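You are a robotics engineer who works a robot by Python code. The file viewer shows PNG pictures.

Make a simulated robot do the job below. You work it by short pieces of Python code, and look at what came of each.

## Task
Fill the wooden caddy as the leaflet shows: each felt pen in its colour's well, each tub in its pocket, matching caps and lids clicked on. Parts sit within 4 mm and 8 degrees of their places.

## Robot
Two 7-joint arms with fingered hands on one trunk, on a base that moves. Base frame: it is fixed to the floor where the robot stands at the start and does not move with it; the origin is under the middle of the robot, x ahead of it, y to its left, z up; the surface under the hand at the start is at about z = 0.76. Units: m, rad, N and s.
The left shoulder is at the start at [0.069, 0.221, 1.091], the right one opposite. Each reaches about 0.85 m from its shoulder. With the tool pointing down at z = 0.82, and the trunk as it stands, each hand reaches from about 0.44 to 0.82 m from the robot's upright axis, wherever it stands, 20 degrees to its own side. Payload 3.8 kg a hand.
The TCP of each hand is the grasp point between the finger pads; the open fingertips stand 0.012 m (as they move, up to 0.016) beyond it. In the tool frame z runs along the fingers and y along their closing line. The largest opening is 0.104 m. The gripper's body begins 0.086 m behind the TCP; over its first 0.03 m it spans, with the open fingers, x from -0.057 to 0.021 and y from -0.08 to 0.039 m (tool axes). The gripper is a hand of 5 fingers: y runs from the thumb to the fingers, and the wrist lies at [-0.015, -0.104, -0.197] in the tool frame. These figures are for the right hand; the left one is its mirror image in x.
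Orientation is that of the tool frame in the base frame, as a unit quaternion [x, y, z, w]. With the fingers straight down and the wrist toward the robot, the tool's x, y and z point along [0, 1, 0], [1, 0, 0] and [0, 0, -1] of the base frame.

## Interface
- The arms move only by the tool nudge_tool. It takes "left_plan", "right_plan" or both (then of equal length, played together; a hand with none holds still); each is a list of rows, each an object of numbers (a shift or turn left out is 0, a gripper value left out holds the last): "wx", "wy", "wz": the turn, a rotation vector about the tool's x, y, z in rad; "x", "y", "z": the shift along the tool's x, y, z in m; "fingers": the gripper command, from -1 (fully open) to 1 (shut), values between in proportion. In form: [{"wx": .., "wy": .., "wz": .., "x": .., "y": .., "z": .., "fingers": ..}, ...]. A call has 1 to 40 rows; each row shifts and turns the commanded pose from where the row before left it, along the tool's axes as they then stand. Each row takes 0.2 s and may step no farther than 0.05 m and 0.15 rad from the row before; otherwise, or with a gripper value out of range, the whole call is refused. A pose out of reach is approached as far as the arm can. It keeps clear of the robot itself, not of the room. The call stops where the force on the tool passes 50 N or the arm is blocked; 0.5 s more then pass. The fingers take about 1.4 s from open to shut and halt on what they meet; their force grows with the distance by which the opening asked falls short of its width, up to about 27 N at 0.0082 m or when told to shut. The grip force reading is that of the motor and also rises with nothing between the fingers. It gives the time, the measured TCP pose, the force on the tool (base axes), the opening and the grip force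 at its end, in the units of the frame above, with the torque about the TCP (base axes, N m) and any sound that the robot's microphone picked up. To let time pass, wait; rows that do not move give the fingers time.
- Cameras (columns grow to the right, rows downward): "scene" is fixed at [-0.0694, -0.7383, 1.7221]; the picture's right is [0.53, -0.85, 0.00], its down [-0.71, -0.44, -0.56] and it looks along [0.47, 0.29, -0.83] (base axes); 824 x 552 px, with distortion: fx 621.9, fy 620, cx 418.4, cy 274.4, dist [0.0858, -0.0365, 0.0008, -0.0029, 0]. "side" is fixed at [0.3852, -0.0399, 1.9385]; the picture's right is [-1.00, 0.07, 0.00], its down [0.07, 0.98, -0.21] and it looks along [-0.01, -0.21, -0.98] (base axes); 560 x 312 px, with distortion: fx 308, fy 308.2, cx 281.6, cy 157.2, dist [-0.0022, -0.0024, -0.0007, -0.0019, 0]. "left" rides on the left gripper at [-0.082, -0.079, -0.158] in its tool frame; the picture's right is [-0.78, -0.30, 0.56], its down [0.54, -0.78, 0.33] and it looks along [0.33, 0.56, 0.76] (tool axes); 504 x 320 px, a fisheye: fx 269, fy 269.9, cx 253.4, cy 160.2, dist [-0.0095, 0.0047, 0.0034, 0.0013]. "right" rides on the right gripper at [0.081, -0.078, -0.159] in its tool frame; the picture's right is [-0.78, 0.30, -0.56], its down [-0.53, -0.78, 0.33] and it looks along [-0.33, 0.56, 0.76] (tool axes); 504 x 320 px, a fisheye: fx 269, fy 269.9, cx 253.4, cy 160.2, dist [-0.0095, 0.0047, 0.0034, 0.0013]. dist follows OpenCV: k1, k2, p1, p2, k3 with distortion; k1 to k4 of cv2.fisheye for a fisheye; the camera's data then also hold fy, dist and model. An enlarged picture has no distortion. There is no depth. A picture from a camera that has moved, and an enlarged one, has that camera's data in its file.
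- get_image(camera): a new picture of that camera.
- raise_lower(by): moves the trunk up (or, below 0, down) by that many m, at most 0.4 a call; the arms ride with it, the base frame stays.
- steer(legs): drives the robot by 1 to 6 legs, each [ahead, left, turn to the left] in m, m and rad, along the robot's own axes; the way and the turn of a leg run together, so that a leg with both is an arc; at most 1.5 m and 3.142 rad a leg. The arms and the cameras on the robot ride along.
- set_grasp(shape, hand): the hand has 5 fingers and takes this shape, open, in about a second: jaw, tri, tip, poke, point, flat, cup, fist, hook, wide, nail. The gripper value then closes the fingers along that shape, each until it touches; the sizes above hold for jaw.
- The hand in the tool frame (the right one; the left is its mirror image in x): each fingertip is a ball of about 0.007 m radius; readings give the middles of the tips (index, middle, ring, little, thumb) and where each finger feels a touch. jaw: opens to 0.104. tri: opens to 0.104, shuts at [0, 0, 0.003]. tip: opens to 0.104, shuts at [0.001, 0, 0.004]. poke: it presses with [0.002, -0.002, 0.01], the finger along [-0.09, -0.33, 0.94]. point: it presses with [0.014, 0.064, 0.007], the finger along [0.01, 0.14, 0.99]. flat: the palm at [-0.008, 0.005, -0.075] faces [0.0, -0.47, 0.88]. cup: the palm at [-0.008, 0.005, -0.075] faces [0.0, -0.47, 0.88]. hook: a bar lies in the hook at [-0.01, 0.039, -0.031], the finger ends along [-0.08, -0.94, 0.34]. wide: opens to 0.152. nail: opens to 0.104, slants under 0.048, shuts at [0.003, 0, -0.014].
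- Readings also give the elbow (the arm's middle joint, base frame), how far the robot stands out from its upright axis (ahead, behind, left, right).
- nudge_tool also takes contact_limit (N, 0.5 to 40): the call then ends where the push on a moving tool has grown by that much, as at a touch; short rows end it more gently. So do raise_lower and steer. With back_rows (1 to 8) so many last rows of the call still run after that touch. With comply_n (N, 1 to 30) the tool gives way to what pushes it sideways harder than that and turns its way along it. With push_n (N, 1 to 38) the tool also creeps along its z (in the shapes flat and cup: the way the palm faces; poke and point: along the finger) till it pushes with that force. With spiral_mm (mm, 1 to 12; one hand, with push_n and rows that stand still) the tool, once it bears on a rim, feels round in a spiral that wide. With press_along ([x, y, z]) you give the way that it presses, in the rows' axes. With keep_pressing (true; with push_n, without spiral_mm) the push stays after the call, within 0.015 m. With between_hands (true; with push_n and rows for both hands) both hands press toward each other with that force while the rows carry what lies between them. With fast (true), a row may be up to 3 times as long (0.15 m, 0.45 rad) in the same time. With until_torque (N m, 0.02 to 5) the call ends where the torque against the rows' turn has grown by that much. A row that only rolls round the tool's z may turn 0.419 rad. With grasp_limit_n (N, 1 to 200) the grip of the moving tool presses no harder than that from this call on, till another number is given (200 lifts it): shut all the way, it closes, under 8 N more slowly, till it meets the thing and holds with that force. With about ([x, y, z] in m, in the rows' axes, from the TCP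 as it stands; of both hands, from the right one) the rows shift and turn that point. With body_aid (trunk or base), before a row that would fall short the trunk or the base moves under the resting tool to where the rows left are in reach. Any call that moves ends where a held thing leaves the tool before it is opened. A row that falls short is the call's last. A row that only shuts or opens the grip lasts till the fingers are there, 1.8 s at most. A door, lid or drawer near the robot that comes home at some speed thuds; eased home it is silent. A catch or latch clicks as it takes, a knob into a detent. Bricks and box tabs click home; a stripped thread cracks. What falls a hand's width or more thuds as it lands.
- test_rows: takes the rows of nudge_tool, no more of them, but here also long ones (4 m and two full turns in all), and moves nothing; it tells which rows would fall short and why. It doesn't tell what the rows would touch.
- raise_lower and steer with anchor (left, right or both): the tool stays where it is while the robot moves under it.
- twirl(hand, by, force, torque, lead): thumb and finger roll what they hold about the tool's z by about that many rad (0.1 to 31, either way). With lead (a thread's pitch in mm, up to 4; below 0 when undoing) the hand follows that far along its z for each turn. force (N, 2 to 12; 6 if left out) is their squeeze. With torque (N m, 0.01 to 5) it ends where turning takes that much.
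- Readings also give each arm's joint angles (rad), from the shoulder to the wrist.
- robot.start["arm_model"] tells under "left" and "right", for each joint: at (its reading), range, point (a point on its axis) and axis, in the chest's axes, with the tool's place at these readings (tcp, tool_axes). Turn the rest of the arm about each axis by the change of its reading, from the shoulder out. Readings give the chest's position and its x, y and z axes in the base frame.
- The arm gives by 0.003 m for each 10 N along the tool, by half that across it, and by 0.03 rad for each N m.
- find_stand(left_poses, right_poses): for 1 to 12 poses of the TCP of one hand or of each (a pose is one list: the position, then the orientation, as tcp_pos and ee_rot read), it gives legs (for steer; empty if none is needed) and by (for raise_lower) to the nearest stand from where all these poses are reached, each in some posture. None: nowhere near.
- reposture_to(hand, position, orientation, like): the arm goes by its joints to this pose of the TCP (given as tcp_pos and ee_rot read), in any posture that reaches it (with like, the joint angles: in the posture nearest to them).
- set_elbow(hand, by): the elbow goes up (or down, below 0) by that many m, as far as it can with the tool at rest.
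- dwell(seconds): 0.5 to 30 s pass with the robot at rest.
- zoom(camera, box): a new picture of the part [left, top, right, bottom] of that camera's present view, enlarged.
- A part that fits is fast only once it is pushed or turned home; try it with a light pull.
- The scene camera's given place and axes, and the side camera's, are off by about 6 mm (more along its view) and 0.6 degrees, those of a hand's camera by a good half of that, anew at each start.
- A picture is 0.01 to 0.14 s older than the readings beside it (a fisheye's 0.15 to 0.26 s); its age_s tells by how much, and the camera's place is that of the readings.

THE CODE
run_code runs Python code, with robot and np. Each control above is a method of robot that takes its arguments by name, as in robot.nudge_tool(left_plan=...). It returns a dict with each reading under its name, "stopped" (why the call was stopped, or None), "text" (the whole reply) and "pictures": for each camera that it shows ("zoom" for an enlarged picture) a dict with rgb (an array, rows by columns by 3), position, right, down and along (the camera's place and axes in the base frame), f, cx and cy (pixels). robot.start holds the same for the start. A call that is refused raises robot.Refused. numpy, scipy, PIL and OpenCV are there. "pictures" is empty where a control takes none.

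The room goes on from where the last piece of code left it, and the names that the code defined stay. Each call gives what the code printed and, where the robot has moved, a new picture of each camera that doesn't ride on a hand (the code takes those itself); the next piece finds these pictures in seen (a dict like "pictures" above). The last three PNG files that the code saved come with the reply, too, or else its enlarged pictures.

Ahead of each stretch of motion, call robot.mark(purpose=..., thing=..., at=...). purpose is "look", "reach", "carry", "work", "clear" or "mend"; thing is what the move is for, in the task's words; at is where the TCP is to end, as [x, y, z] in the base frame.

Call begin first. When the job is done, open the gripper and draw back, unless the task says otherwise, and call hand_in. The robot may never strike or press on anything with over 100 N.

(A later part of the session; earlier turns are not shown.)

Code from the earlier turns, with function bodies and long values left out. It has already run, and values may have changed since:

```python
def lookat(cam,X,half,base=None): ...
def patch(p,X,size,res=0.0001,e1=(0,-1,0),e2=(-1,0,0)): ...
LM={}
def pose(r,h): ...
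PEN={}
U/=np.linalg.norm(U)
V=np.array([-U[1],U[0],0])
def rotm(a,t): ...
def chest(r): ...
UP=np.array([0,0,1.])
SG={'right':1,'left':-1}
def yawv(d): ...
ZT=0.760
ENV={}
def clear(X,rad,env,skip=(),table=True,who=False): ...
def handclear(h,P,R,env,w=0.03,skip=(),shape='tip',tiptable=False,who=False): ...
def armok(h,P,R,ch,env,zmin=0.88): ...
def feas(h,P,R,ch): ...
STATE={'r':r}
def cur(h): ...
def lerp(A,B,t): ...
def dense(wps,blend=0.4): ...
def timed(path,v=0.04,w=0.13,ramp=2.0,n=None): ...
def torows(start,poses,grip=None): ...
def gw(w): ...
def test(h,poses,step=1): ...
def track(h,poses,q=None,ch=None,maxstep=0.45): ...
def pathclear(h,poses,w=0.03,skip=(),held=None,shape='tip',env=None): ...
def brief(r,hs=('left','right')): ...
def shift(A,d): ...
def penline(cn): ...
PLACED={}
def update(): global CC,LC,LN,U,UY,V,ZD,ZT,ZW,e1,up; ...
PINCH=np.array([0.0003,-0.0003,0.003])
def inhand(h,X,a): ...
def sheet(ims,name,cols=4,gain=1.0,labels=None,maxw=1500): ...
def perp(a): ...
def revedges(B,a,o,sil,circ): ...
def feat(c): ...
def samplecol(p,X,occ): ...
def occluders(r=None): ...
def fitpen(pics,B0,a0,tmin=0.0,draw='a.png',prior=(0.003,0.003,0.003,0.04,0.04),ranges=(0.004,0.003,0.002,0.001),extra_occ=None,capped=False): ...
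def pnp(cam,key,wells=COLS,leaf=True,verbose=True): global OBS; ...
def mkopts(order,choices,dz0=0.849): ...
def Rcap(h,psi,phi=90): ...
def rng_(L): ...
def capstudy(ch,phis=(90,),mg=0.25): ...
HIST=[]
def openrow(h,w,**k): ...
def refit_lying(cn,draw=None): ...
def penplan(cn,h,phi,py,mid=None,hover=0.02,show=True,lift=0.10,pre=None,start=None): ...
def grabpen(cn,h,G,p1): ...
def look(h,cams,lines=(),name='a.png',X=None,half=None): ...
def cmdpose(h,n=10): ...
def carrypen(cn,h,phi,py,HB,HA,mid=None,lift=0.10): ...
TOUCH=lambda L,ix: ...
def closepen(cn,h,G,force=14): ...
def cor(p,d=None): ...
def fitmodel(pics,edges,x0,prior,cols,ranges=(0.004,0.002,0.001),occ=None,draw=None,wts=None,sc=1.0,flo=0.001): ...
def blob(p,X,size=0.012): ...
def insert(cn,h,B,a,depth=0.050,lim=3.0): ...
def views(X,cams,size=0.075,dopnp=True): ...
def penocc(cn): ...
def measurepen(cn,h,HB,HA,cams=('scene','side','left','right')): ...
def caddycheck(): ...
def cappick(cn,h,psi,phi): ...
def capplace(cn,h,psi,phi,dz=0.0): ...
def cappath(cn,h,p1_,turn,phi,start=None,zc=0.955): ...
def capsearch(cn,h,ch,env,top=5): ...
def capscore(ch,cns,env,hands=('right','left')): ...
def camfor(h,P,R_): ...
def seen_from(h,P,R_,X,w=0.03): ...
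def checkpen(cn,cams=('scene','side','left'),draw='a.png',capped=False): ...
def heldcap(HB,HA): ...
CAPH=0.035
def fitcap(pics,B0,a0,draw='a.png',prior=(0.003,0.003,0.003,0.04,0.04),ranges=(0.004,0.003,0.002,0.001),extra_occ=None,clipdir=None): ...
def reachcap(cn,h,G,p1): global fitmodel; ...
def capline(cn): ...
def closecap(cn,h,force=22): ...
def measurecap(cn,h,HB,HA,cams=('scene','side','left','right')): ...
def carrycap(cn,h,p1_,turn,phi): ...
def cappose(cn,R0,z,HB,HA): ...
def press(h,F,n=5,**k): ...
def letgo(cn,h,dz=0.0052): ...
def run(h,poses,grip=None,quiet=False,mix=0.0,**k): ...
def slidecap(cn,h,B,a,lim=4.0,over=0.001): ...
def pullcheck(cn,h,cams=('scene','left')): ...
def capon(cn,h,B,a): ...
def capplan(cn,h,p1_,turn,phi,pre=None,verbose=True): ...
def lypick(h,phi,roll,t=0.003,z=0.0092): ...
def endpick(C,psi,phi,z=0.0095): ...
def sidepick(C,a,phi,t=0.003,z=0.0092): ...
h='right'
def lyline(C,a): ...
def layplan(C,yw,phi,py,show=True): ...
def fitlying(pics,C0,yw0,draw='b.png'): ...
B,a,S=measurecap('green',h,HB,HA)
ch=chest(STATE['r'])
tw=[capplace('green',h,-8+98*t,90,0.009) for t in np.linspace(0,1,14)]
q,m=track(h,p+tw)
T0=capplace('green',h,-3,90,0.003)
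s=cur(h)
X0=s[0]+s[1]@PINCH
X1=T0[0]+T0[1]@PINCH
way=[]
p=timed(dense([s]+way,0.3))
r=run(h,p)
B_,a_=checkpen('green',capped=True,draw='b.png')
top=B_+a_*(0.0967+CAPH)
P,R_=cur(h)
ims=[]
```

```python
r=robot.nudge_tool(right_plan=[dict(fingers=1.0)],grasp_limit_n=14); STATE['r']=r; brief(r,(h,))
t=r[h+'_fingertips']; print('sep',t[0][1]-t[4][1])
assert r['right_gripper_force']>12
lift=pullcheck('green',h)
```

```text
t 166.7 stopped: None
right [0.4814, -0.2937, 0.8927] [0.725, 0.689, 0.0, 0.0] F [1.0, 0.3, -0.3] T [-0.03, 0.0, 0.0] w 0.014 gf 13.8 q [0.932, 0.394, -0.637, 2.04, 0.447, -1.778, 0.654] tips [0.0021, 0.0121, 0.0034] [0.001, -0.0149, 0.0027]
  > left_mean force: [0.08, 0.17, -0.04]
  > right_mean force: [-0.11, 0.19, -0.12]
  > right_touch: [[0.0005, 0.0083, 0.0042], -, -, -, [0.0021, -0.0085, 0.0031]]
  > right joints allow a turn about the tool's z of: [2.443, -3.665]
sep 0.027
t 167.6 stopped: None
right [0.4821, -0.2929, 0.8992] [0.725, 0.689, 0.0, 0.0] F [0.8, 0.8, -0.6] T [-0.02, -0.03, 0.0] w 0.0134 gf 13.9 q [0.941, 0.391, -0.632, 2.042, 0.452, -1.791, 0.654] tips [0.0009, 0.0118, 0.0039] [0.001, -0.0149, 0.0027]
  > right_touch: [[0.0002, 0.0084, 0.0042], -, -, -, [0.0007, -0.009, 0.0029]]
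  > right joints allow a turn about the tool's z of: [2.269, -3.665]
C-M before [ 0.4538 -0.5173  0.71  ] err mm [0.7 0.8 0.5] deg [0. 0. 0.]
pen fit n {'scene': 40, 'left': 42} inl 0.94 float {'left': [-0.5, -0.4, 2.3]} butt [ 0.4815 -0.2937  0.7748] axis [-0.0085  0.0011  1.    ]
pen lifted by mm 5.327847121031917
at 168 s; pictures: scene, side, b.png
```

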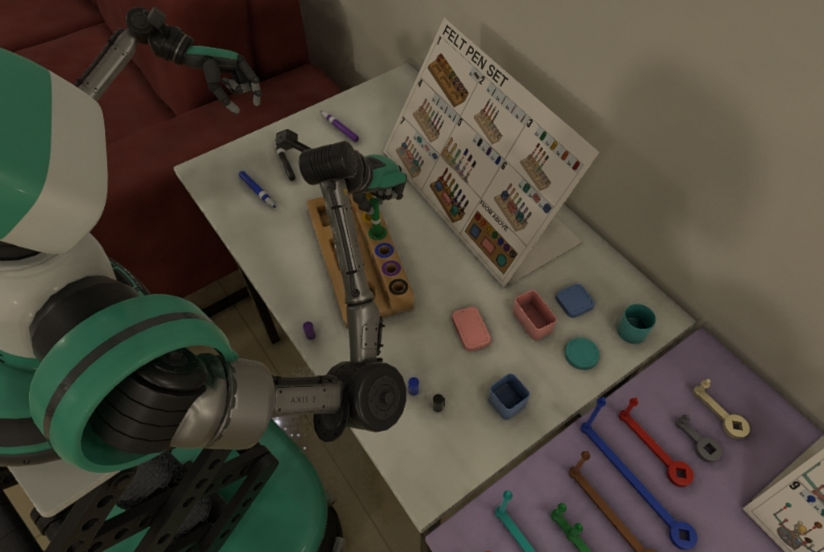

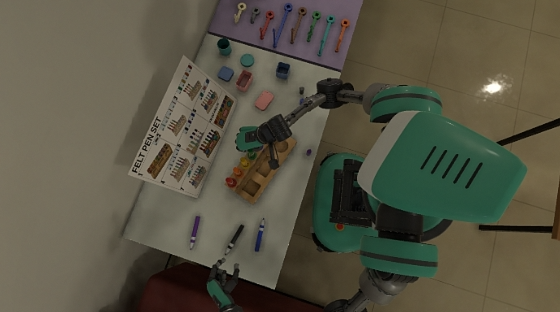

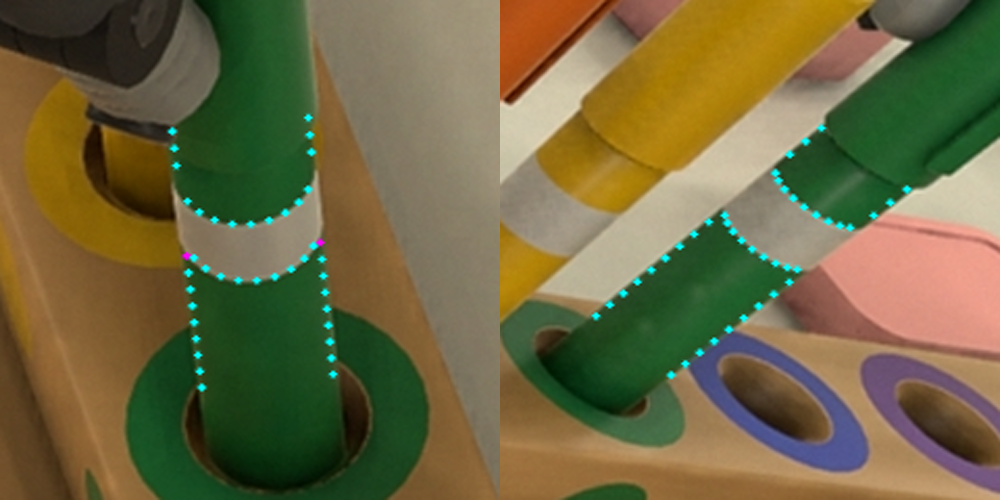

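```python
s=cur(h); W=LM['well_green']; ax=np.array([0.0005,-0.0005,0.003]); X0=s[0]+s[1]@ax
way=[]
for t in np.linspace(0,1,13)[1:]:
    R_=rotm(UP,np.radians(94*t))@s[1]; X=np.r_[W[:2],X0[2]]; way.append((X-R_@ax,R_))
p=timed(dense([s]+way,0.3),w=0.11); p=p+[shift(p[-1],-UP*0.003),shift(p[-1],-UP*0.0055)]
print(len(p),test(h,p))
robot.mark(purpose='work',thing='green cap',at=list(map(float,p[-1][0])))
r=run(h,p,contact_limit=5.0)
top=W+UP*0.0862; ims=[]
for c in ('side','scene','left'):
    pp=lookat(c,top,{'side':26,'scene':40,'left':40}[c]); im,PP=patch(cor(pp),top-UP*0.002,0.04,0.0001); ims.append(im)
sheet(ims,'a.png',3,1.6)
B_,a_=checkpen('green',capped=True,draw='b.png')
```

```text
19 every row is in reach
t 171.8 stopped: None
right [0.4824, -0.294, 0.8939] [-0.01, 1.0, 0.001, 0.0] F [0.4, -0.6, -0.5] T [-0.02, 0.01, 0.03] w 0.0134 gf 13.8 q [1.175, 0.403, -0.628, 1.478, 1.464, -1.759, -0.977] tips [0.0009, 0.0118, 0.0039] [0.001, -0.0149, 0.0027]
  > right_touch: [[-0.0001, 0.008, 0.0042], -, -, -, [0.0008, -0.0094, 0.0035]]
  > right joints allow a turn about the tool's z of: [2.094, -1.92]
C-M before [-0.3354 -0.804  -0.0367] err mm [-0.0719 -0.7906  0.2   ] deg [0.1146 0.0011 0.0627]
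left 18 true-read at TCP mm [ 0.5005  0.8297 -2.9093] rot deg [-0.0829 -0.006  -0.0009] rms 0.18052719610612775
pen fit n {'scene': 40, 'side': 0, 'left': 42} inl 0.98 float {'left': [0.2, -0.0, 0.2]} butt [ 0.4822 -0.2944  0.7704] axis [-0.0161 -0.0012  0.9999]
green butt rel well [  0.216   -0.6997 -45.0334] nib rel well [-1.7892 -0.8491 79.4503] tilt 0.925410869546949
at 172 s; pictures: scene, side, a.png, b.png
```

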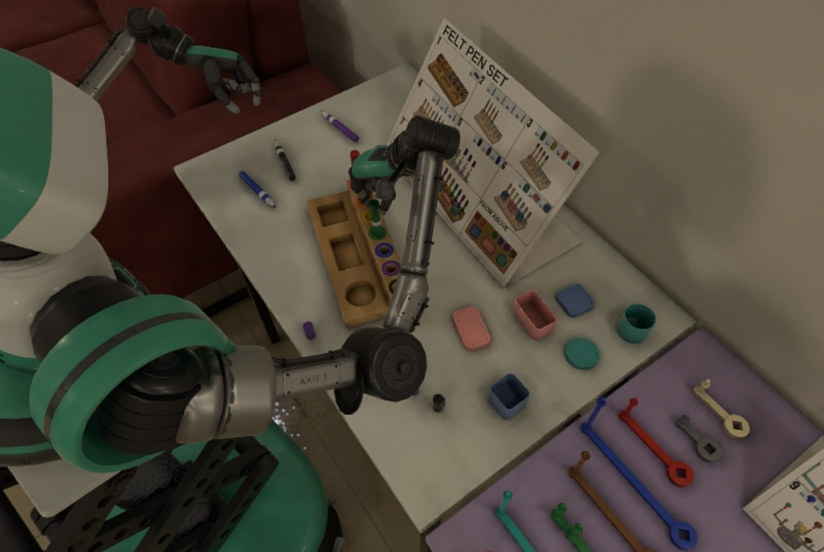

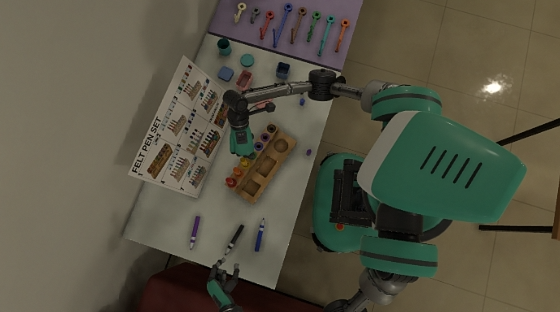

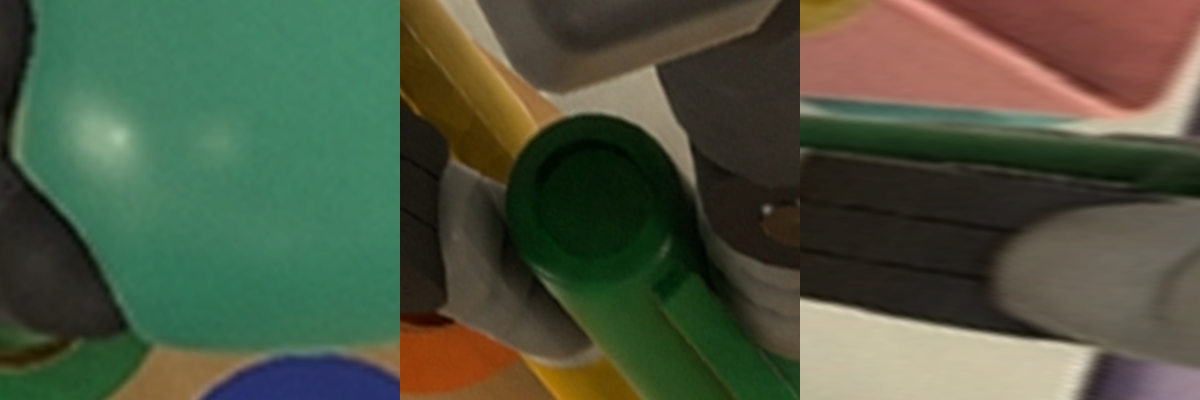

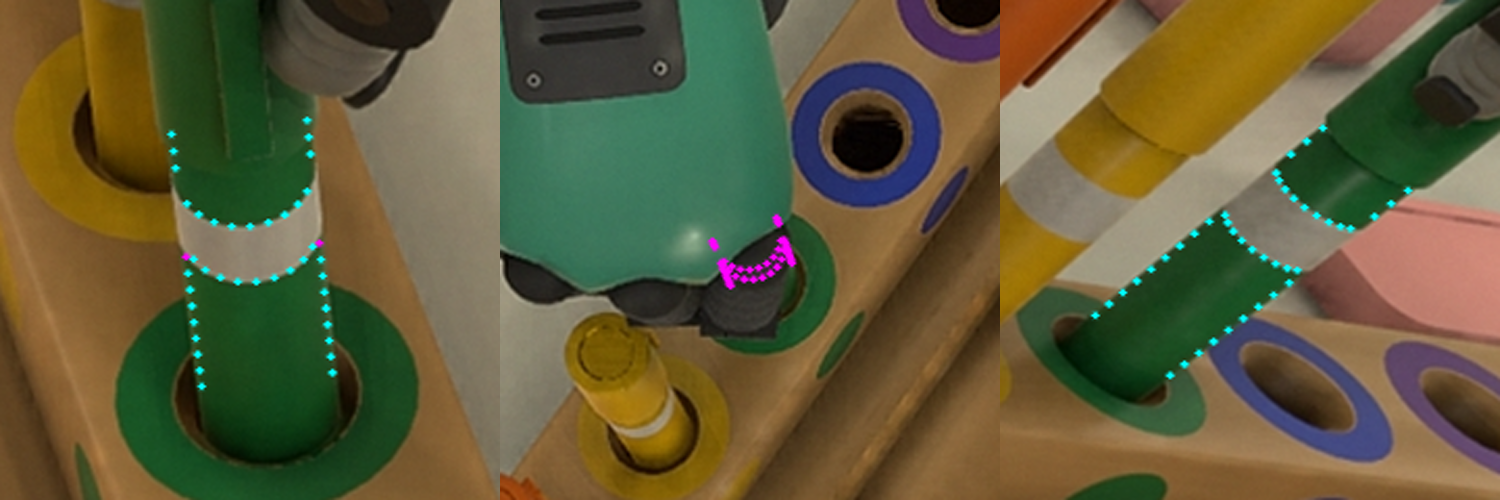

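```python
pre=[shift(cur(h),UP*0.06)]
for phi,py in [(155,25),(155,40),(155,55),(145,40),(165,40)]:
    print('---',phi,py); o=penplan('blue','right',phi,py,pre=pre)
```

```text
--- 155 25
20 25 every row is in reach
[0.26 0.23 0.27 0.34 0.4  0.46 0.51 0.55 0.58 0.59 0.59 0.57 0.56 0.53 0.49 0.44 0.38 0.38 0.43 0.44 0.45 0.44 0.4  0.37 0.4  0.44 0.49 0.44 0.38
 0.34 0.29 0.26 0.23 0.21 0.2  0.19 0.2  0.21 0.23 0.26 0.3  0.34 0.39 0.44 0.46 0.47 0.5  0.54]
reach (3, 'pen_green')
hand (23, 'pen_green')
carry [(39, 'held:table'), (78, 'held:table'), (94, 'held:deck'), (96, 'held:deck'), (97, 'pen_red'), (91, 'pen_red'), (86, 'pen_red'), (82, 'pen_orange'), (71, 'held:pen_orange'), (63, 'held:pen_orange'), (57, 'held:pen_orange'), (54, 'held:pen_orange'), (50, 'held:pen_yellow'), (48, 'held:pen_yellow'), (45, 'pen_yellow'), (38, 'pen_green'), (29, 'pen_green'), (24, 'pen_green'), (18, 'held:pen_green'), (12, 'held:pen_green'), (13, 'held:pen_green'), (22, 'held:pen_green'), (17, 'held:bar'), (8, 'held:bar')]
--- 155 40
20 26 every row is in reach
[0.26 0.23 0.27 0.34 0.4  0.46 0.51 0.55 0.58 0.59 0.59 0.57 0.56 0.53 0.49 0.44 0.38 0.38 0.43 0.44 0.45 0.44 0.43 0.4  0.43 0.48 0.48 0.42 0.37
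 0.33 0.29 0.27 0.25 0.24 0.24 0.26 0.28 0.31 0.34 0.39 0.44 0.49 0.54 0.6  0.59 0.58 0.58 0.59 0.52]
reach (3, 'pen_green')
hand (21, 'pen_green')
carry [(40, 'held:table'), (79, 'held:table'), (94, 'held:deck'), (95, 'held:deck'), (96, 'held:deck'), (90, 'pen_red'), (85, 'pen_red'), (80, 'pen_orange'), (73, 'held:pen_orange'), (64, 'held:pen_orange'), (57, 'held:pen_orange'), (52, 'held:pen_orange'), (51, 'held:pen_orange'), (47, 'held:pen_yellow'), (45, 'held:pen_yellow'), (40, 'pen_yellow'), (32, 'pen_green'), (25, 'pen_green'), (21, 'pen_green'), (18, 'held:pen_green'), (12, 'held:pen_green'), (14, 'held:pen_green'), (22, 'held:pen_green'), (17, 'held:bar'), (8, 'held:bar')]
--- 155 55
20 28 every row is in reach
[0.26 0.23 0.27 0.34 0.4  0.46 0.51 0.55 0.58 0.59 0.59 0.57 0.56 0.53 0.49 0.44 0.38 0.38 0.43 0.44 0.45 0.44 0.43 0.4  0.44 0.51 0.48 0.43 0.38
 0.34 0.31 0.29 0.28 0.28 0.3  0.32 0.35 0.39 0.43 0.49 0.54 0.6  0.66 0.69 0.59 0.49 0.39 0.38 0.38 0.38 0.34]
reach (3, 'pen_green')
hand (20, 'pen_green')
carry [(39, 'held:table'), (78, 'held:table'), (93, 'held:deck'), (94, 'held:deck'), (94, 'held:deck'), (90, 'pen_red'), (84, 'pen_red'), (80, 'pen_red'), (75, 'pen_orange'), (68, 'held:pen_orange'), (60, 'held:pen_orange'), (53, 'held:pen_orange'), (49, 'held:pen_orange'), (48, 'held:pen_orange'), (46, 'held:pen_yellow'), (45, 'held:pen_yellow'), (38, 'pen_green'), (30, 'pen_green'), (24, 'pen_green'), (21, 'pen_green'), (20, 'pen_green'), (16, 'held:pen_green'), (13, 'held:pen_green'), (15, 'held:pen_green'), (22, 'held:pen_green'), (17, 'held:bar'), (8, 'held:bar')]
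--- 145 40
20 26 every row is in reach
[0.26 0.23 0.27 0.34 0.42 0.48 0.55 0.6  0.65 0.63 0.59 0.56 0.54 0.53 0.53 0.54 0.48 0.48 0.53 0.56 0.59 0.6  0.61 0.61 0.54 0.49 0.44 0.4  0.37
 0.35 0.33 0.32 0.32 0.32 0.34 0.35 0.38 0.41 0.44 0.44 0.41 0.39 0.38 0.36 0.36 0.38 0.39 0.42 0.46]
reach (3, 'pen_green')
hand (22, 'pen_green')
carry [(40, 'held:table'), (79, 'held:table'), (94, 'held:deck'), (91, 'pen_red'), (86, 'pen_red'), (82, 'pen_red'), (76, 'pen_red'), (71, 'pen_orange'), (66, 'pen_orange'), (63, 'pen_orange'), (57, 'held:pen_orange'), (53, 'held:pen_orange'), (51, 'held:pen_orange'), (48, 'held:pen_yellow'), (46, 'held:pen_yellow'), (40, 'pen_yellow'), (32, 'pen_green'), (25, 'pen_green'), (22, 'pen_green'), (18, 'held:pen_green'), (13, 'held:pen_green'), (14, 'held:pen_green'), (22, 'held:pen_green'), (17, 'held:bar'), (8, 'held:bar')]
--- 165 40
20 26 every row is in reach
[0.26 0.23 0.26 0.33 0.39 0.43 0.47 0.5  0.51 0.5  0.49 0.46 0.43 0.39 0.34 0.29 0.26 0.28 0.3  0.31 0.32 0.31 0.29 0.26 0.28 0.33 0.39 0.46 0.4
 0.34 0.29 0.24 0.21 0.19 0.18 0.19 0.2  0.23 0.27 0.32 0.38 0.44 0.51 0.58 0.65 0.69 0.7  0.74 0.78]
reach (3, 'pen_green')
hand (21, 'pen_green')
carry [(40, 'held:table'), (79, 'held:table'), (94, 'held:deck'), (95, 'held:deck'), (96, 'held:deck'), (98, 'pen_red'), (91, 'held:pen_red'), (82, 'held:pen_red'), (72, 'held:pen_orange'), (63, 'held:pen_orange'), (56, 'held:pen_orange'), (52, 'held:pen_orange'), (51, 'held:pen_orange'), (47, 'held:pen_yellow'), (45, 'held:pen_yellow'), (39, 'pen_yellow'), (32, 'pen_green'), (25, 'pen_green'), (21, 'pen_green'), (18, 'held:pen_green'), (12, 'held:pen_green'), (14, 'held:pen_green'), (22, 'held:pen_green'), (17, 'held:bar'), (7, 'held:bar')]
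at 172 s; pictures: scene, side
```

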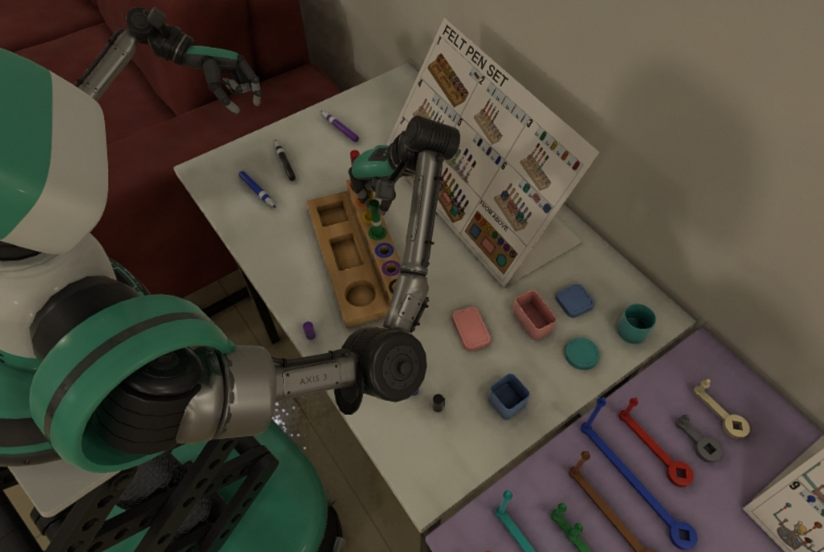

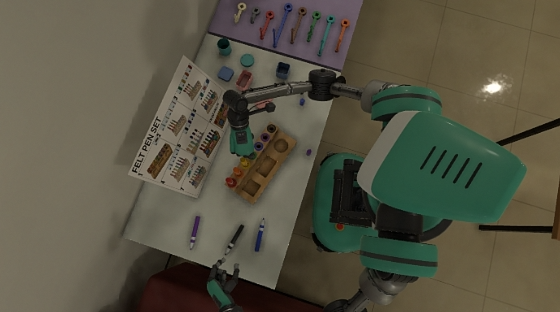

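```python
cn='blue'; phi,py=150,40
G,I,p1,p2=penplan(cn,h,phi,py,pre=pre,show=False)
mid=[(I[0]+UP*0.035-V*0.06-U*0.03,lerp(G,I,0.88)[1])]
G,I,p1,p2=penplan(cn,h,phi,py,pre=pre,mid=mid)
print(pathclear(h,p1,0.03,skip=('pen_blue',)))
def armclear(h,poses,env=None):
    q,m=track(h,poses); ch=chest(STATE['r']); out=[]
    for (P,R_),qq in zip(poses,q):
        Q,El,Wp,mm=armok(h,P,R_,ch,None,0.86); k=np.abs(Q-qq).sum(1).argmin(); e=El[k]; w=P+R_@np.array([-0.015*SG[h],-0.104,-0.197])
        X=np.array([e*(1-t)+w*t for t in np.linspace(0,1,9)]); c=clear(X,np.array([0.075]+[0.045]*8),env or ENV,who=True); out.append((round(c[0]*1000),c[1]))
    return out
print(armclear(h,p1+[G]+p2))
```

```text
20 26 every row is in reach
[0.26 0.23 0.27 0.34 0.41 0.47 0.53 0.58 0.61 0.62 0.59 0.56 0.55 0.55 0.55 0.49 0.43 0.43 0.48 0.49 0.5  0.5  0.48 0.45 0.49 0.51 0.45 0.4  0.35
 0.31 0.28 0.25 0.24 0.23 0.23 0.23 0.25 0.26 0.29 0.32 0.35 0.39 0.46 0.55 0.6  0.6  0.6  0.61 0.6 ]
reach (3, 'pen_green')
hand (27, 'pen_green')
carry [(40, 'held:table'), (79, 'held:table'), (95, 'held:deck'), (96, 'held:deck'), (98, 'pen_red'), (94, 'pen_red'), (90, 'pen_red'), (87, 'pen_orange'), (84, 'pen_orange'), (80, 'held:pen_orange'), (75, 'held:pen_orange'), (71, 'held:pen_orange'), (70, 'held:pen_orange'), (67, 'held:pen_yellow'), (66, 'held:pen_yellow'), (66, 'held:pen_yellow'), (60, 'pen_green'), (53, 'pen_green'), (48, 'pen_green'), (44, 'pen_green'), (39, 'held:pen_green'), (24, 'held:pen_green'), (22, 'held:pen_green'), (17, 'held:bar'), (8, 'held:bar')]
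[(3, 'pen_green'), (20, 'pen_green'), (30, 'pen_green'), (26, 'pen_green'), (30, 'pen_green'), (34, 'pen_yellow'), (42, 'pen_yellow'), (44, 'pen_orange'), (42, 'pen_orange'), (43, 'pen_orange'), (47, 'pen_red'), (52, 'pen_red'), (60, 'pen_red'), (69, 'pen_red'), (77, 'pen_red'), (89, 'pen_red'), (95, 'pen_black'), (64, 'pen_black'), (45, 'pen_black'), (40, 'deck')]
[(95, 'cap_blue'), (107, 'cap_blue'), (109, 'cap_blue'), (100, 'cap_blue'), (92, 'cap_blue'), (84, 'cap_blue'), (77, 'cap_blue'), (71, 'cap_blue'), (65, 'cap_blue'), (61, 'cap_blue'), (58, 'cap_blue'), (57, 'cap_blue'), (54, 'table'), (49, 'table'), (46, 'table'), (44, 'table'), (42, 'table'), (32, 'table'), (36, 'table'), (33, 'table'), (29, 'table'), (31, 'table'), (39, 'table'), (50, 'table'), (51, 'table'), (47, 'table'), (43, 'table'), (40, 'table'), (38, 'table'), (37, 'table'), (37, 'table'), (38, 'table'), (39, 'table'), (26, 'table'), (28, 'table'), (31, 'table'), (34, 'table'), (37, 'table'), (41, 'table'), (46, 'table'), (50, 'table'), (56, 'table'), (64, 'table'), (74, 'table'), (84, 'table'), (74, 'table'), (71, 'table')]
at 172 s; pictures: scene, side
```

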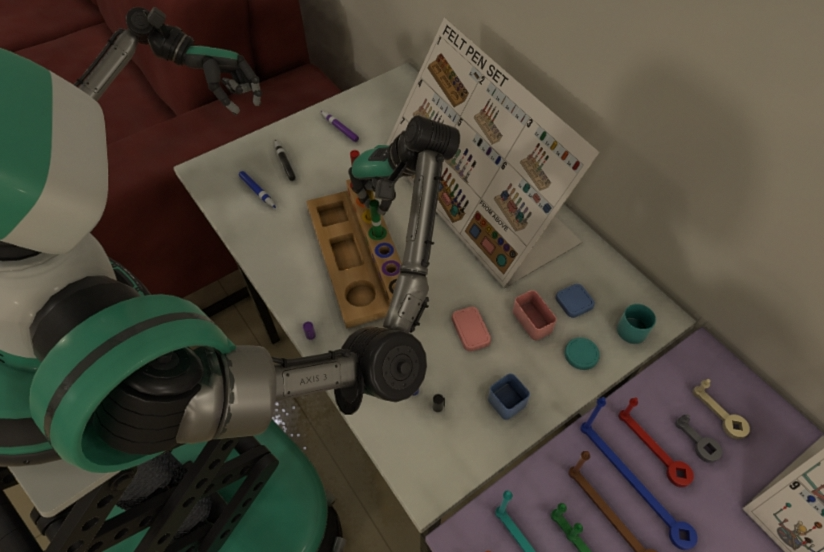

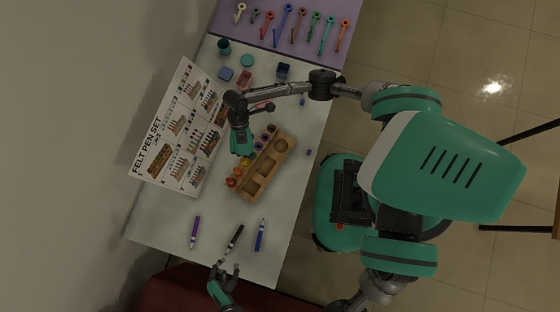

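```python
t=robot.test_rows(right_plan=torows(cur(h),p1)); print(t.keys()); print(t['text']); print(STATE['r']['right_elbow'])
for (P,R_) in [p1[8],p1[14],G,p2[5],p2[10],p2[15],I,shift(I,-UP*0.05)]:
    Q,El,Wp,mm=armok(h,P,R_,chest(STATE['r']),None,0.5); ok=mm>0.05; k=mm.argmax(); print(np.round(P,2),'best',np.round(El[k],3),round(mm[k],2),'z range',np.round([El[ok,2].min(),El[ok,2].max()],3))
print([(hh,np.round(r_[hh+'_tcp_pos'],2).tolist(),r_[hh+'_elbow']) for hh,_,r_ in HIST if r_[hh+'_elbow'][2]<0.99][:30])
```

```text
dict_keys(['stopped', 'text', 'every row is in reach', 'right fingertips at the last pose, as now bent (base frame)', 'pictures'])
every row is in reach
right fingertips at the last pose, as now bent (base frame): [[0.479, -0.022, 0.791], [0.455, -0.056, 0.842], [0.447, -0.072, 0.838], [0.442, -0.084, 0.837], [0.453, -0.015, 0.792]]
[0.2196, -0.4951, 0.9485]
[ 0.48 -0.17  0.92] best [ 0.205 -0.492  0.931] 0.66 z range [0.86  1.267]
[ 0.47 -0.07  0.89] best [ 0.213 -0.421  0.895] 0.56 z range [0.833 1.298]
[ 0.47 -0.02  0.77] best [ 0.254 -0.419  0.953] 0.57 z range [0.815 1.201]
[ 0.46 -0.06  0.89] best [ 0.163 -0.38   0.843] 0.45 z range [0.816 1.296]
[ 0.45 -0.13  0.9 ] best [ 0.063 -0.324  0.8  ] 0.25 z range [0.8   1.269]
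[ 0.44 -0.2   0.92] best [ 0.067 -0.315  0.802] 0.25 z range [0.8   1.201]
[ 0.45 -0.33  0.91] best [ 0.081 -0.586  0.937] 0.7 z range [0.837 1.158]
[ 0.45 -0.33  0.86] best [ 0.073 -0.589  0.936] 0.75 z range [0.823 1.131]
[('left', [0.51, -0.25, 0.91], [0.312, 0.2422, 0.9711]), ('left', [0.51, -0.25, 0.85], [0.2986, 0.2401, 0.9477]), ('left', [0.53, -0.22, 0.85], [0.3238, 0.2288, 0.9729]), ('left', [0.56, -0.19, 0.91], [0.277, 0.2664, 0.9375]), ('left', [0.56, -0.19, 0.85], [0.2598, 0.2527, 0.9098]), ('left', [0.57, 0.08, 0.88], [0.2185, 0.3327, 0.9897]), ('right', [0.58, -0.32, 0.79], [0.2015, -0.4613, 0.9046]), ('right', [0.58, -0.32, 0.77], [0.198, -0.4587, 0.8998]), ('right', [0.5, -0.47, 0.78], [0.1873, -0.5203, 0.9376]), ('right', [0.5, -0.47, 0.77], [0.1841, -0.5193, 0.9347]), ('right', [0.5, -0.47, 0.8], [0.117, -0.5143, 0.8752]), ('right', [0.5, -0.47, 0.78], [0.1095, -0.5142, 0.8709]), ('right', [0.5, -0.47, 0.77], [0.1072, -0.5096, 0.8701]), ('right', [0.5, -0.47, 0.8], [0.1147, -0.5102, 0.8757]), ('right', [0.48, -0.3, 0.93], [0.0862, -0.4427, 0.8236]), ('right', [0.48, -0.3, 0.89], [0.0621, -0.4301, 0.8125]), ('right', [0.48, -0.29, 0.89], [0.1794, -0.4815, 0.9]), ('right', [0.48, -0.29, 0.9], [0.1802, -0.4796, 0.897]), ('right', [0.48, -0.29, 0.89], [0.2196, -0.4951, 0.9485])]
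at 172 s; pictures: scene, side
```

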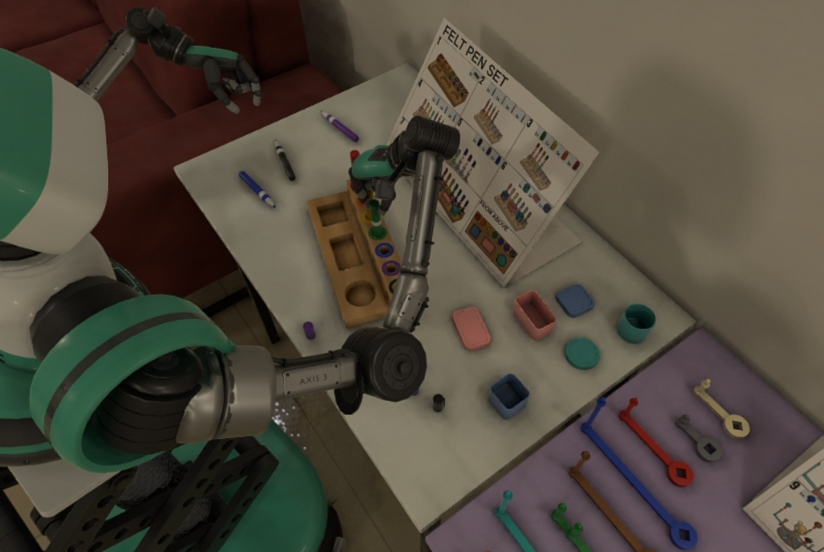

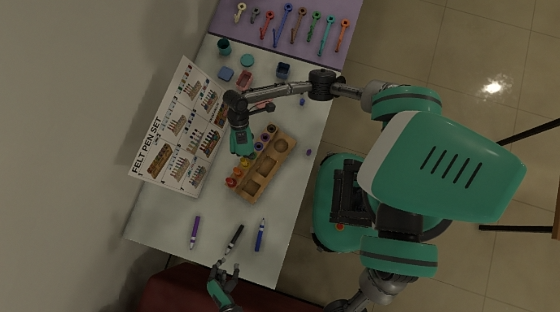

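```python
def elbows(h,poses,wm=0.0):
    q=np.array(STATE['r'][h+'_joint angles']); ch=chest(STATE['r']); out=[]
    for P,R_ in poses:
        Q,El,Wp,mm=armok(h,P,R_,ch,None,0.5); k=(((Q-q)**2).sum(1)+wm*np.exp(-mm/0.25)+np.where(mm<0,10,0)).argmin(); q=Q[k]; out.append(np.r_[El[k],El[k]@yawv(-22)-0.325,mm[k]])
    return np.array(out)
for wm in (0,0.1): print(np.round(elbows(h,p1+[G]+p2,wm)[::3],3))
```

```text
[[ 0.219 -0.498  0.959  0.065  0.258]
 [ 0.224 -0.497  0.965  0.069  0.34 ]
 [ 0.211 -0.488  0.935  0.053  0.529]
 [ 0.201 -0.47   0.909  0.038  0.621]
 [ 0.2   -0.437  0.889  0.025  0.547]
 [ 0.207 -0.389  0.88   0.013  0.487]
 [ 0.187 -0.374  0.86  -0.011  0.457]
 [ 0.181 -0.376  0.855 -0.016  0.469]
 [ 0.213 -0.39   0.886  0.019  0.491]
 [ 0.205 -0.463  0.908  0.038  0.398]
 [ 0.189 -0.539  0.965  0.052  0.279]
 [ 0.153 -0.589  1.016  0.037  0.227]
 [ 0.124 -0.614  1.095  0.02   0.245]
 [ 0.112 -0.598  1.191  0.003  0.007]
 [ 0.091 -0.611  1.179 -0.012  0.018]
 [ 0.108 -0.61   1.163  0.003  0.082]]
[[ 0.219 -0.498  0.959  0.065  0.258]
 [ 0.224 -0.497  0.965  0.069  0.34 ]
 [ 0.211 -0.488  0.935  0.053  0.529]
 [ 0.201 -0.47   0.909  0.038  0.621]
 [ 0.2   -0.437  0.889  0.025  0.547]
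 [ 0.207 -0.389  0.88   0.013  0.487]
 [ 0.187 -0.374  0.86  -0.011  0.457]
 [ 0.181 -0.376  0.855 -0.016  0.469]
 [ 0.213 -0.39   0.886  0.019  0.491]
 [ 0.205 -0.463  0.908  0.038  0.398]
 [ 0.189 -0.539  0.965  0.052  0.279]
 [ 0.153 -0.589  1.016  0.037  0.227]
 [ 0.124 -0.614  1.095  0.02   0.245]
 [ 0.112 -0.598  1.191  0.003  0.007]
 [ 0.091 -0.611  1.179 -0.012  0.018]
 [ 0.108 -0.61   1.163  0.003  0.082]]
at 172 s; pictures: none, as the robot has not moved
```

```python
robot.mark(purpose='clear',thing='green cap',at=list(map(float,pre[0][0])))
r=openrow(h,0.030); brief(r,(h,))
G,I,p1,p2=penplan(cn,h,phi,py,pre=[shift(cur(h),UP*0.07)],mid=mid,show=False)
r=grabpen(cn,h,G,p1); print(r['right_elbow'])
S=look(h,['scene','side','right'],[penline(cn)] if False else [],X=cur(h)[0])
B_,a_=checkpen('green',cams=('scene','side','left'),capped=True,draw='b.png')
```

```text
t 173.3 stopped: None
right [0.4823, -0.2938, 0.8939] [-0.01, 1.0, 0.001, 0.0] F [-0.7, 0.2, 0.3] T [-0.04, -0.02, -0.04] w 0.0303 gf 0.0 q [1.173, 0.403, -0.628, 1.478, 1.463, -1.759, -0.977] tips [0.0006, 0.0227, 0.0035] [0.0005, -0.0229, 0.0028]
  > left_mean force: [-0.04, -0.24, 0.0]
  > right_mean force: [0.08, -0.01, -0.03]
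  > right joints allow a turn about the tool's z of: [2.094, -1.92]
t 177.8 stopped: None
right [0.4673, -0.0239, 0.7937] [0.772, 0.581, 0.208, -0.154] F [0.7, -0.5, 0.4] T [0.02, 0.0, 0.0] w 0.0303 gf 0.0 q [0.829, 0.058, -1.14, 1.794, 0.068, -1.365, 1.515] tips [0.0006, 0.0227, 0.0035] [0.0005, -0.0229, 0.0028]
  > right joints allow a turn about the tool's z of: [0.698, -1.222]
C-M before [ 0.2175  1.1705 -0.6101] err mm [-0.3471 -1.0085 -0.6969] deg [-0.0729 -0.2126  0.2475]
t 179.6 stopped: stopped in row 2 (right hand): the force on the tool changed by as much as was asked; the commanded pose now lies on the row's line, as far along as the tool got
right [0.4686, -0.0235, 0.7736] [0.774, 0.577, 0.207, -0.158] F [-0.5, 0.6, -0.2] T [0.01, 0.0, 0.01] w 0.0304 gf 0.2 q [0.799, 0.063, -1.148, 1.758, 0.042, -1.314, 1.527] tips [0.0006, 0.0227, 0.0035] [0.0005, -0.0229, 0.0028]
  > right joints allow a turn about the tool's z of: [0.698, -3.316]
  > stopped in row 2 (right hand): the force on the tool changed by as much as was asked; the commanded pose now lies on the row's line, as far along as the tool got
C-M before [-0.6404  1.7299  1.1677] err mm [ 0.9529 -0.6085  4.2031] deg [ 0.2747  0.2599 -0.1268]
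side error mm -1.0910013998644792 pinch z 0.77115952203301
[0.176, -0.372, 0.8504]
left 17 true-read at TCP mm [ 0.9771  0.9748 -3.0856] rot deg [-0.0799 -0.0007  0.0095] rms 0.1884444762179613
pen fit n {'scene': 40, 'side': 34, 'left': 42} inl 0.95 float {'left': [0.2, -0.0, 0.1]} butt [ 0.4818 -0.294   0.7691] axis [ 0.0017 -0.0038  1.    ]
green butt rel well [ -0.1462  -0.2745 -46.3624] nib rel well [ 0.0625 -0.7518 78.1365] tilt 0.2397522454320826
at 180 s; pictures: scene, side, a.png, b.png
```

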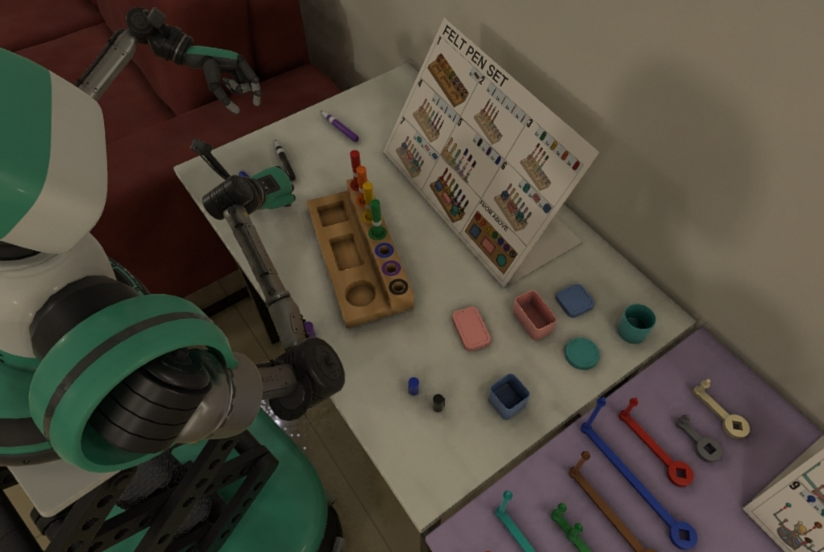

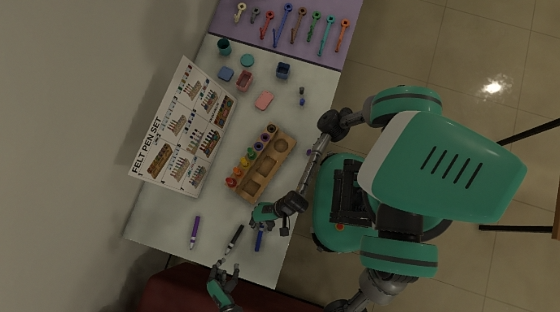

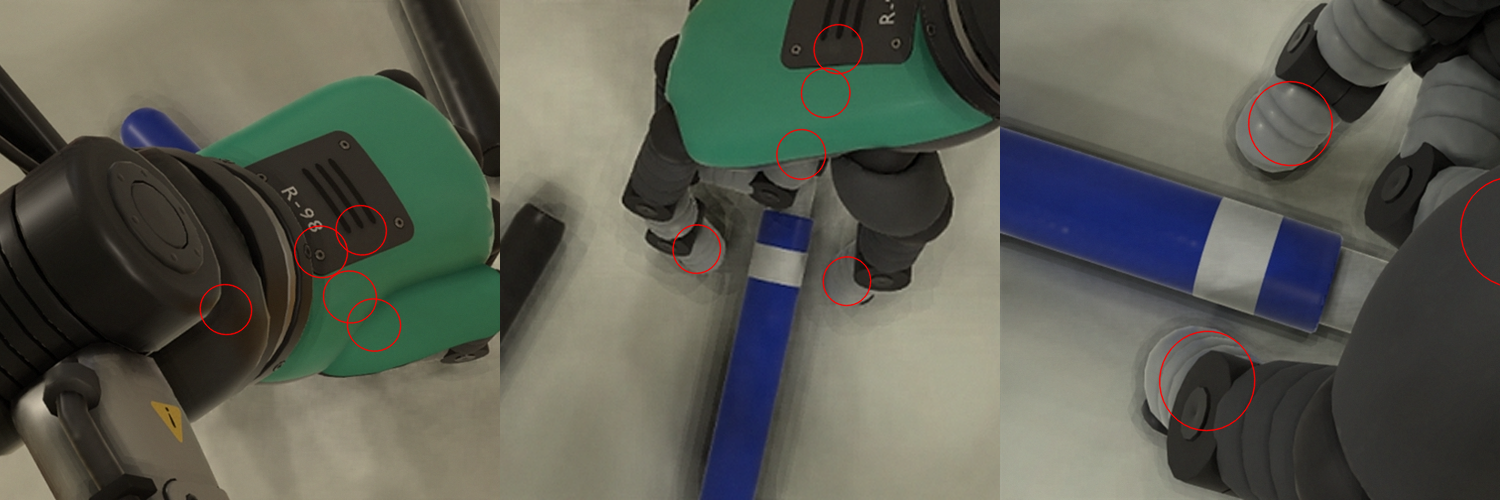

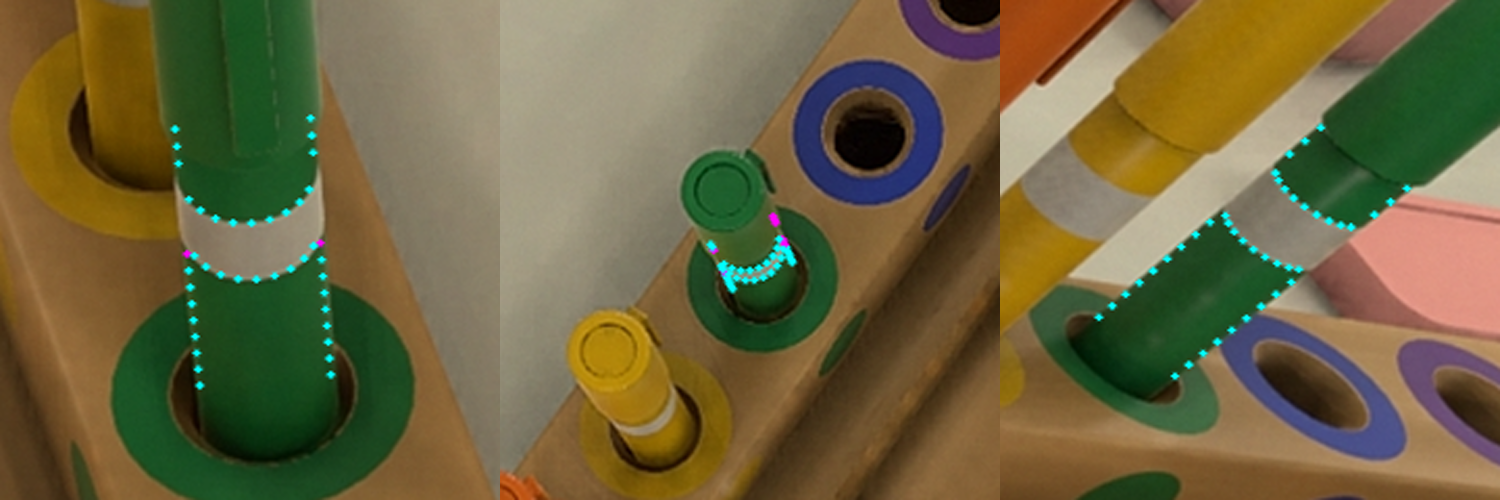

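```python
for hh,_,r_ in HIST:
    P,R_=pose(r_,hh)
    if P[2]<0.781:
        t=np.array(r_[hh+'_fingertips']); print(hh,r_['time_s'],np.round(P,3),'tilt',round(np.degrees(np.arccos(-R_[2,2]))),np.round(((P+t[[0,4]]@R_.T)[:,2]-ZT)*1000,1),r_[hh+'_wrist_force'],bool(r_['stopped']),[l for l in r_['text'].split('\n') if 'touch' in l])
print(cmdpose(h)-cur(h)[0])
```

```text
left 43.3 [0.44  0.111 0.772] tilt 25 [8.  8.7] [-0.4, 0.8, 1.6] True ['left_touch: [-, -, -, -, [0.006, -0.0239, 0.0116]]']
left 61.6 [ 0.641 -0.078  0.772] tilt 15 [ 8.1 10.2] [0.3, -0.5, 1.8] True ['left_touch: [-, -, -, -, [-0.0027, -0.0267, 0.0127]]']
right 140.0 [ 0.58  -0.317  0.772] tilt 0 [7.1 9. ] [0.6, -0.7, 0.3] True ['right_touch: [[0.0036, 0.0341, 0.0117], -, -, -, -]']
right 143.9 [ 0.501 -0.468  0.777] tilt 0 [14.5 13.7] [0.1, 0.9, 0.5] False ['right_touch: [[0.0006, 0.0157, 0.004], -, -, -, [0.0004, -0.0194, 0.001]]']
right 145.0 [ 0.5   -0.468  0.774] tilt 0 [11.4 10.6] [-0.7, -1.0, 0.4] True ['right_touch: [[0.0, 0.0161, 0.0026], -, -, -, [-0.0002, -0.0189, 0.0007]]']
right 151.2 [ 0.5   -0.466  0.78 ] tilt 25 [16.2 17. ] [-0.3, -1.1, -0.3] False []
right 152.3 [ 0.5   -0.466  0.772] tilt 25 [8.9 9.8] [-0.2, 0.1, 0.3] True []
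right 179.6 [ 0.469 -0.024  0.774] tilt 30 [10.3 11.1] [-0.5, 0.6, -0.2] True []
[-0.0011  0.0007 -0.0007]
at 180 s; pictures: scene, side
```

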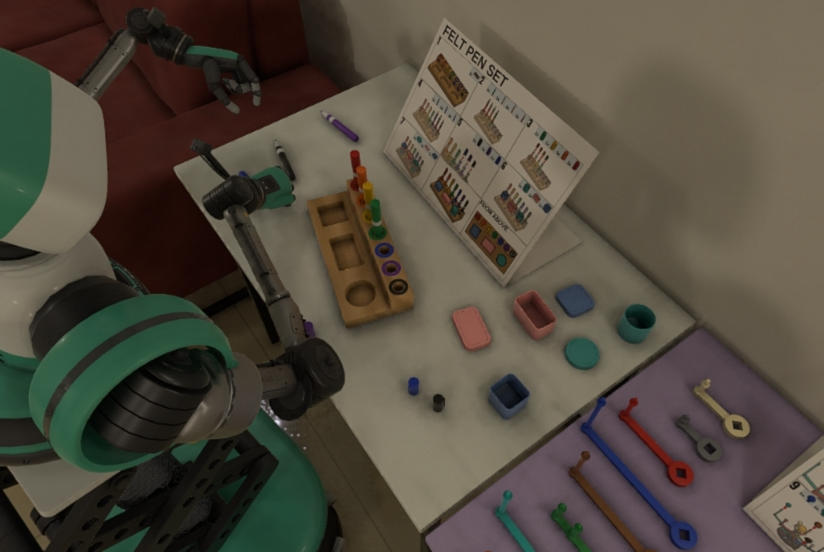

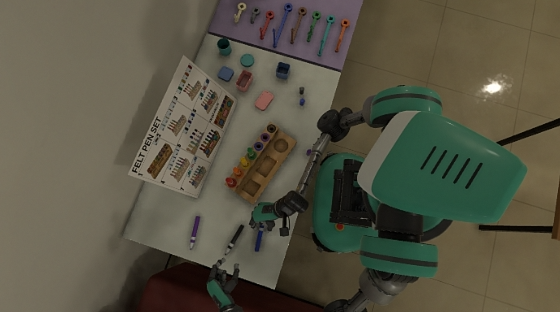

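```python
P,R_=cur(h); C=cmdpose(h,6); ey=float((G[0]-C)@R_[:,1]); d=R_.T@(UP*(P[2]-C[2]-0.0021))+np.array([0,np.clip(ey,-0.002,0.002),0]); print(ey,d)
r=robot.nudge_tool(right_plan=[dict(x=d[0],y=d[1],z=d[2],fingers=gw(0.021)),dict(z=0.0),dict(fingers=1.0)],grasp_limit_n=14); STATE['r']=r; brief(r,(h,))
P,R_=cur(h); t=np.array(r[h+'_fingertips']); print('sep',t[0][1]-t[4][1],'heights',((P+t[[0,4]]@R_.T)[:,2]-ZT)*1000)
HB,HA=inhand(h,PEN[cn]['nib']-PEN[cn]['a']*0.1207+UP*0.001,PEN[cn]['a']); HB[1]=(t[0][1]+t[4][1])/2
S=look(h,['side','right'],[],X=cur(h)[0])
```

```text
0.00013851667242466162 [-0.0007  0.0001  0.0012]
t 180.8 stopped: None
right [0.4673, -0.0237, 0.7718] [0.774, 0.577, 0.207, -0.158] F [-0.6, -1.0, 2.7] T [-0.04, 0.01, -0.01] w 0.0172 gf 7.3 q [0.798, 0.065, -1.15, 1.758, 0.04, -1.312, 1.527] tips [0.0012, 0.0114, 0.0029] [0.0003, -0.0144, 0.002]
  > left_mean force: [0.19, 0.39, -0.31]
  > right_mean force: [-0.2, 0.17, 1.18]
  > right_touch: [[0.0, 0.0078, 0.0036], -, -, -, [-0.0003, -0.0083, 0.003]]
  > right joints allow a turn about the tool's z of: [0.698, -3.316]
sep 0.0258 heights [9.3829 9.8555]
at 181 s; pictures: scene, side, a.png
```

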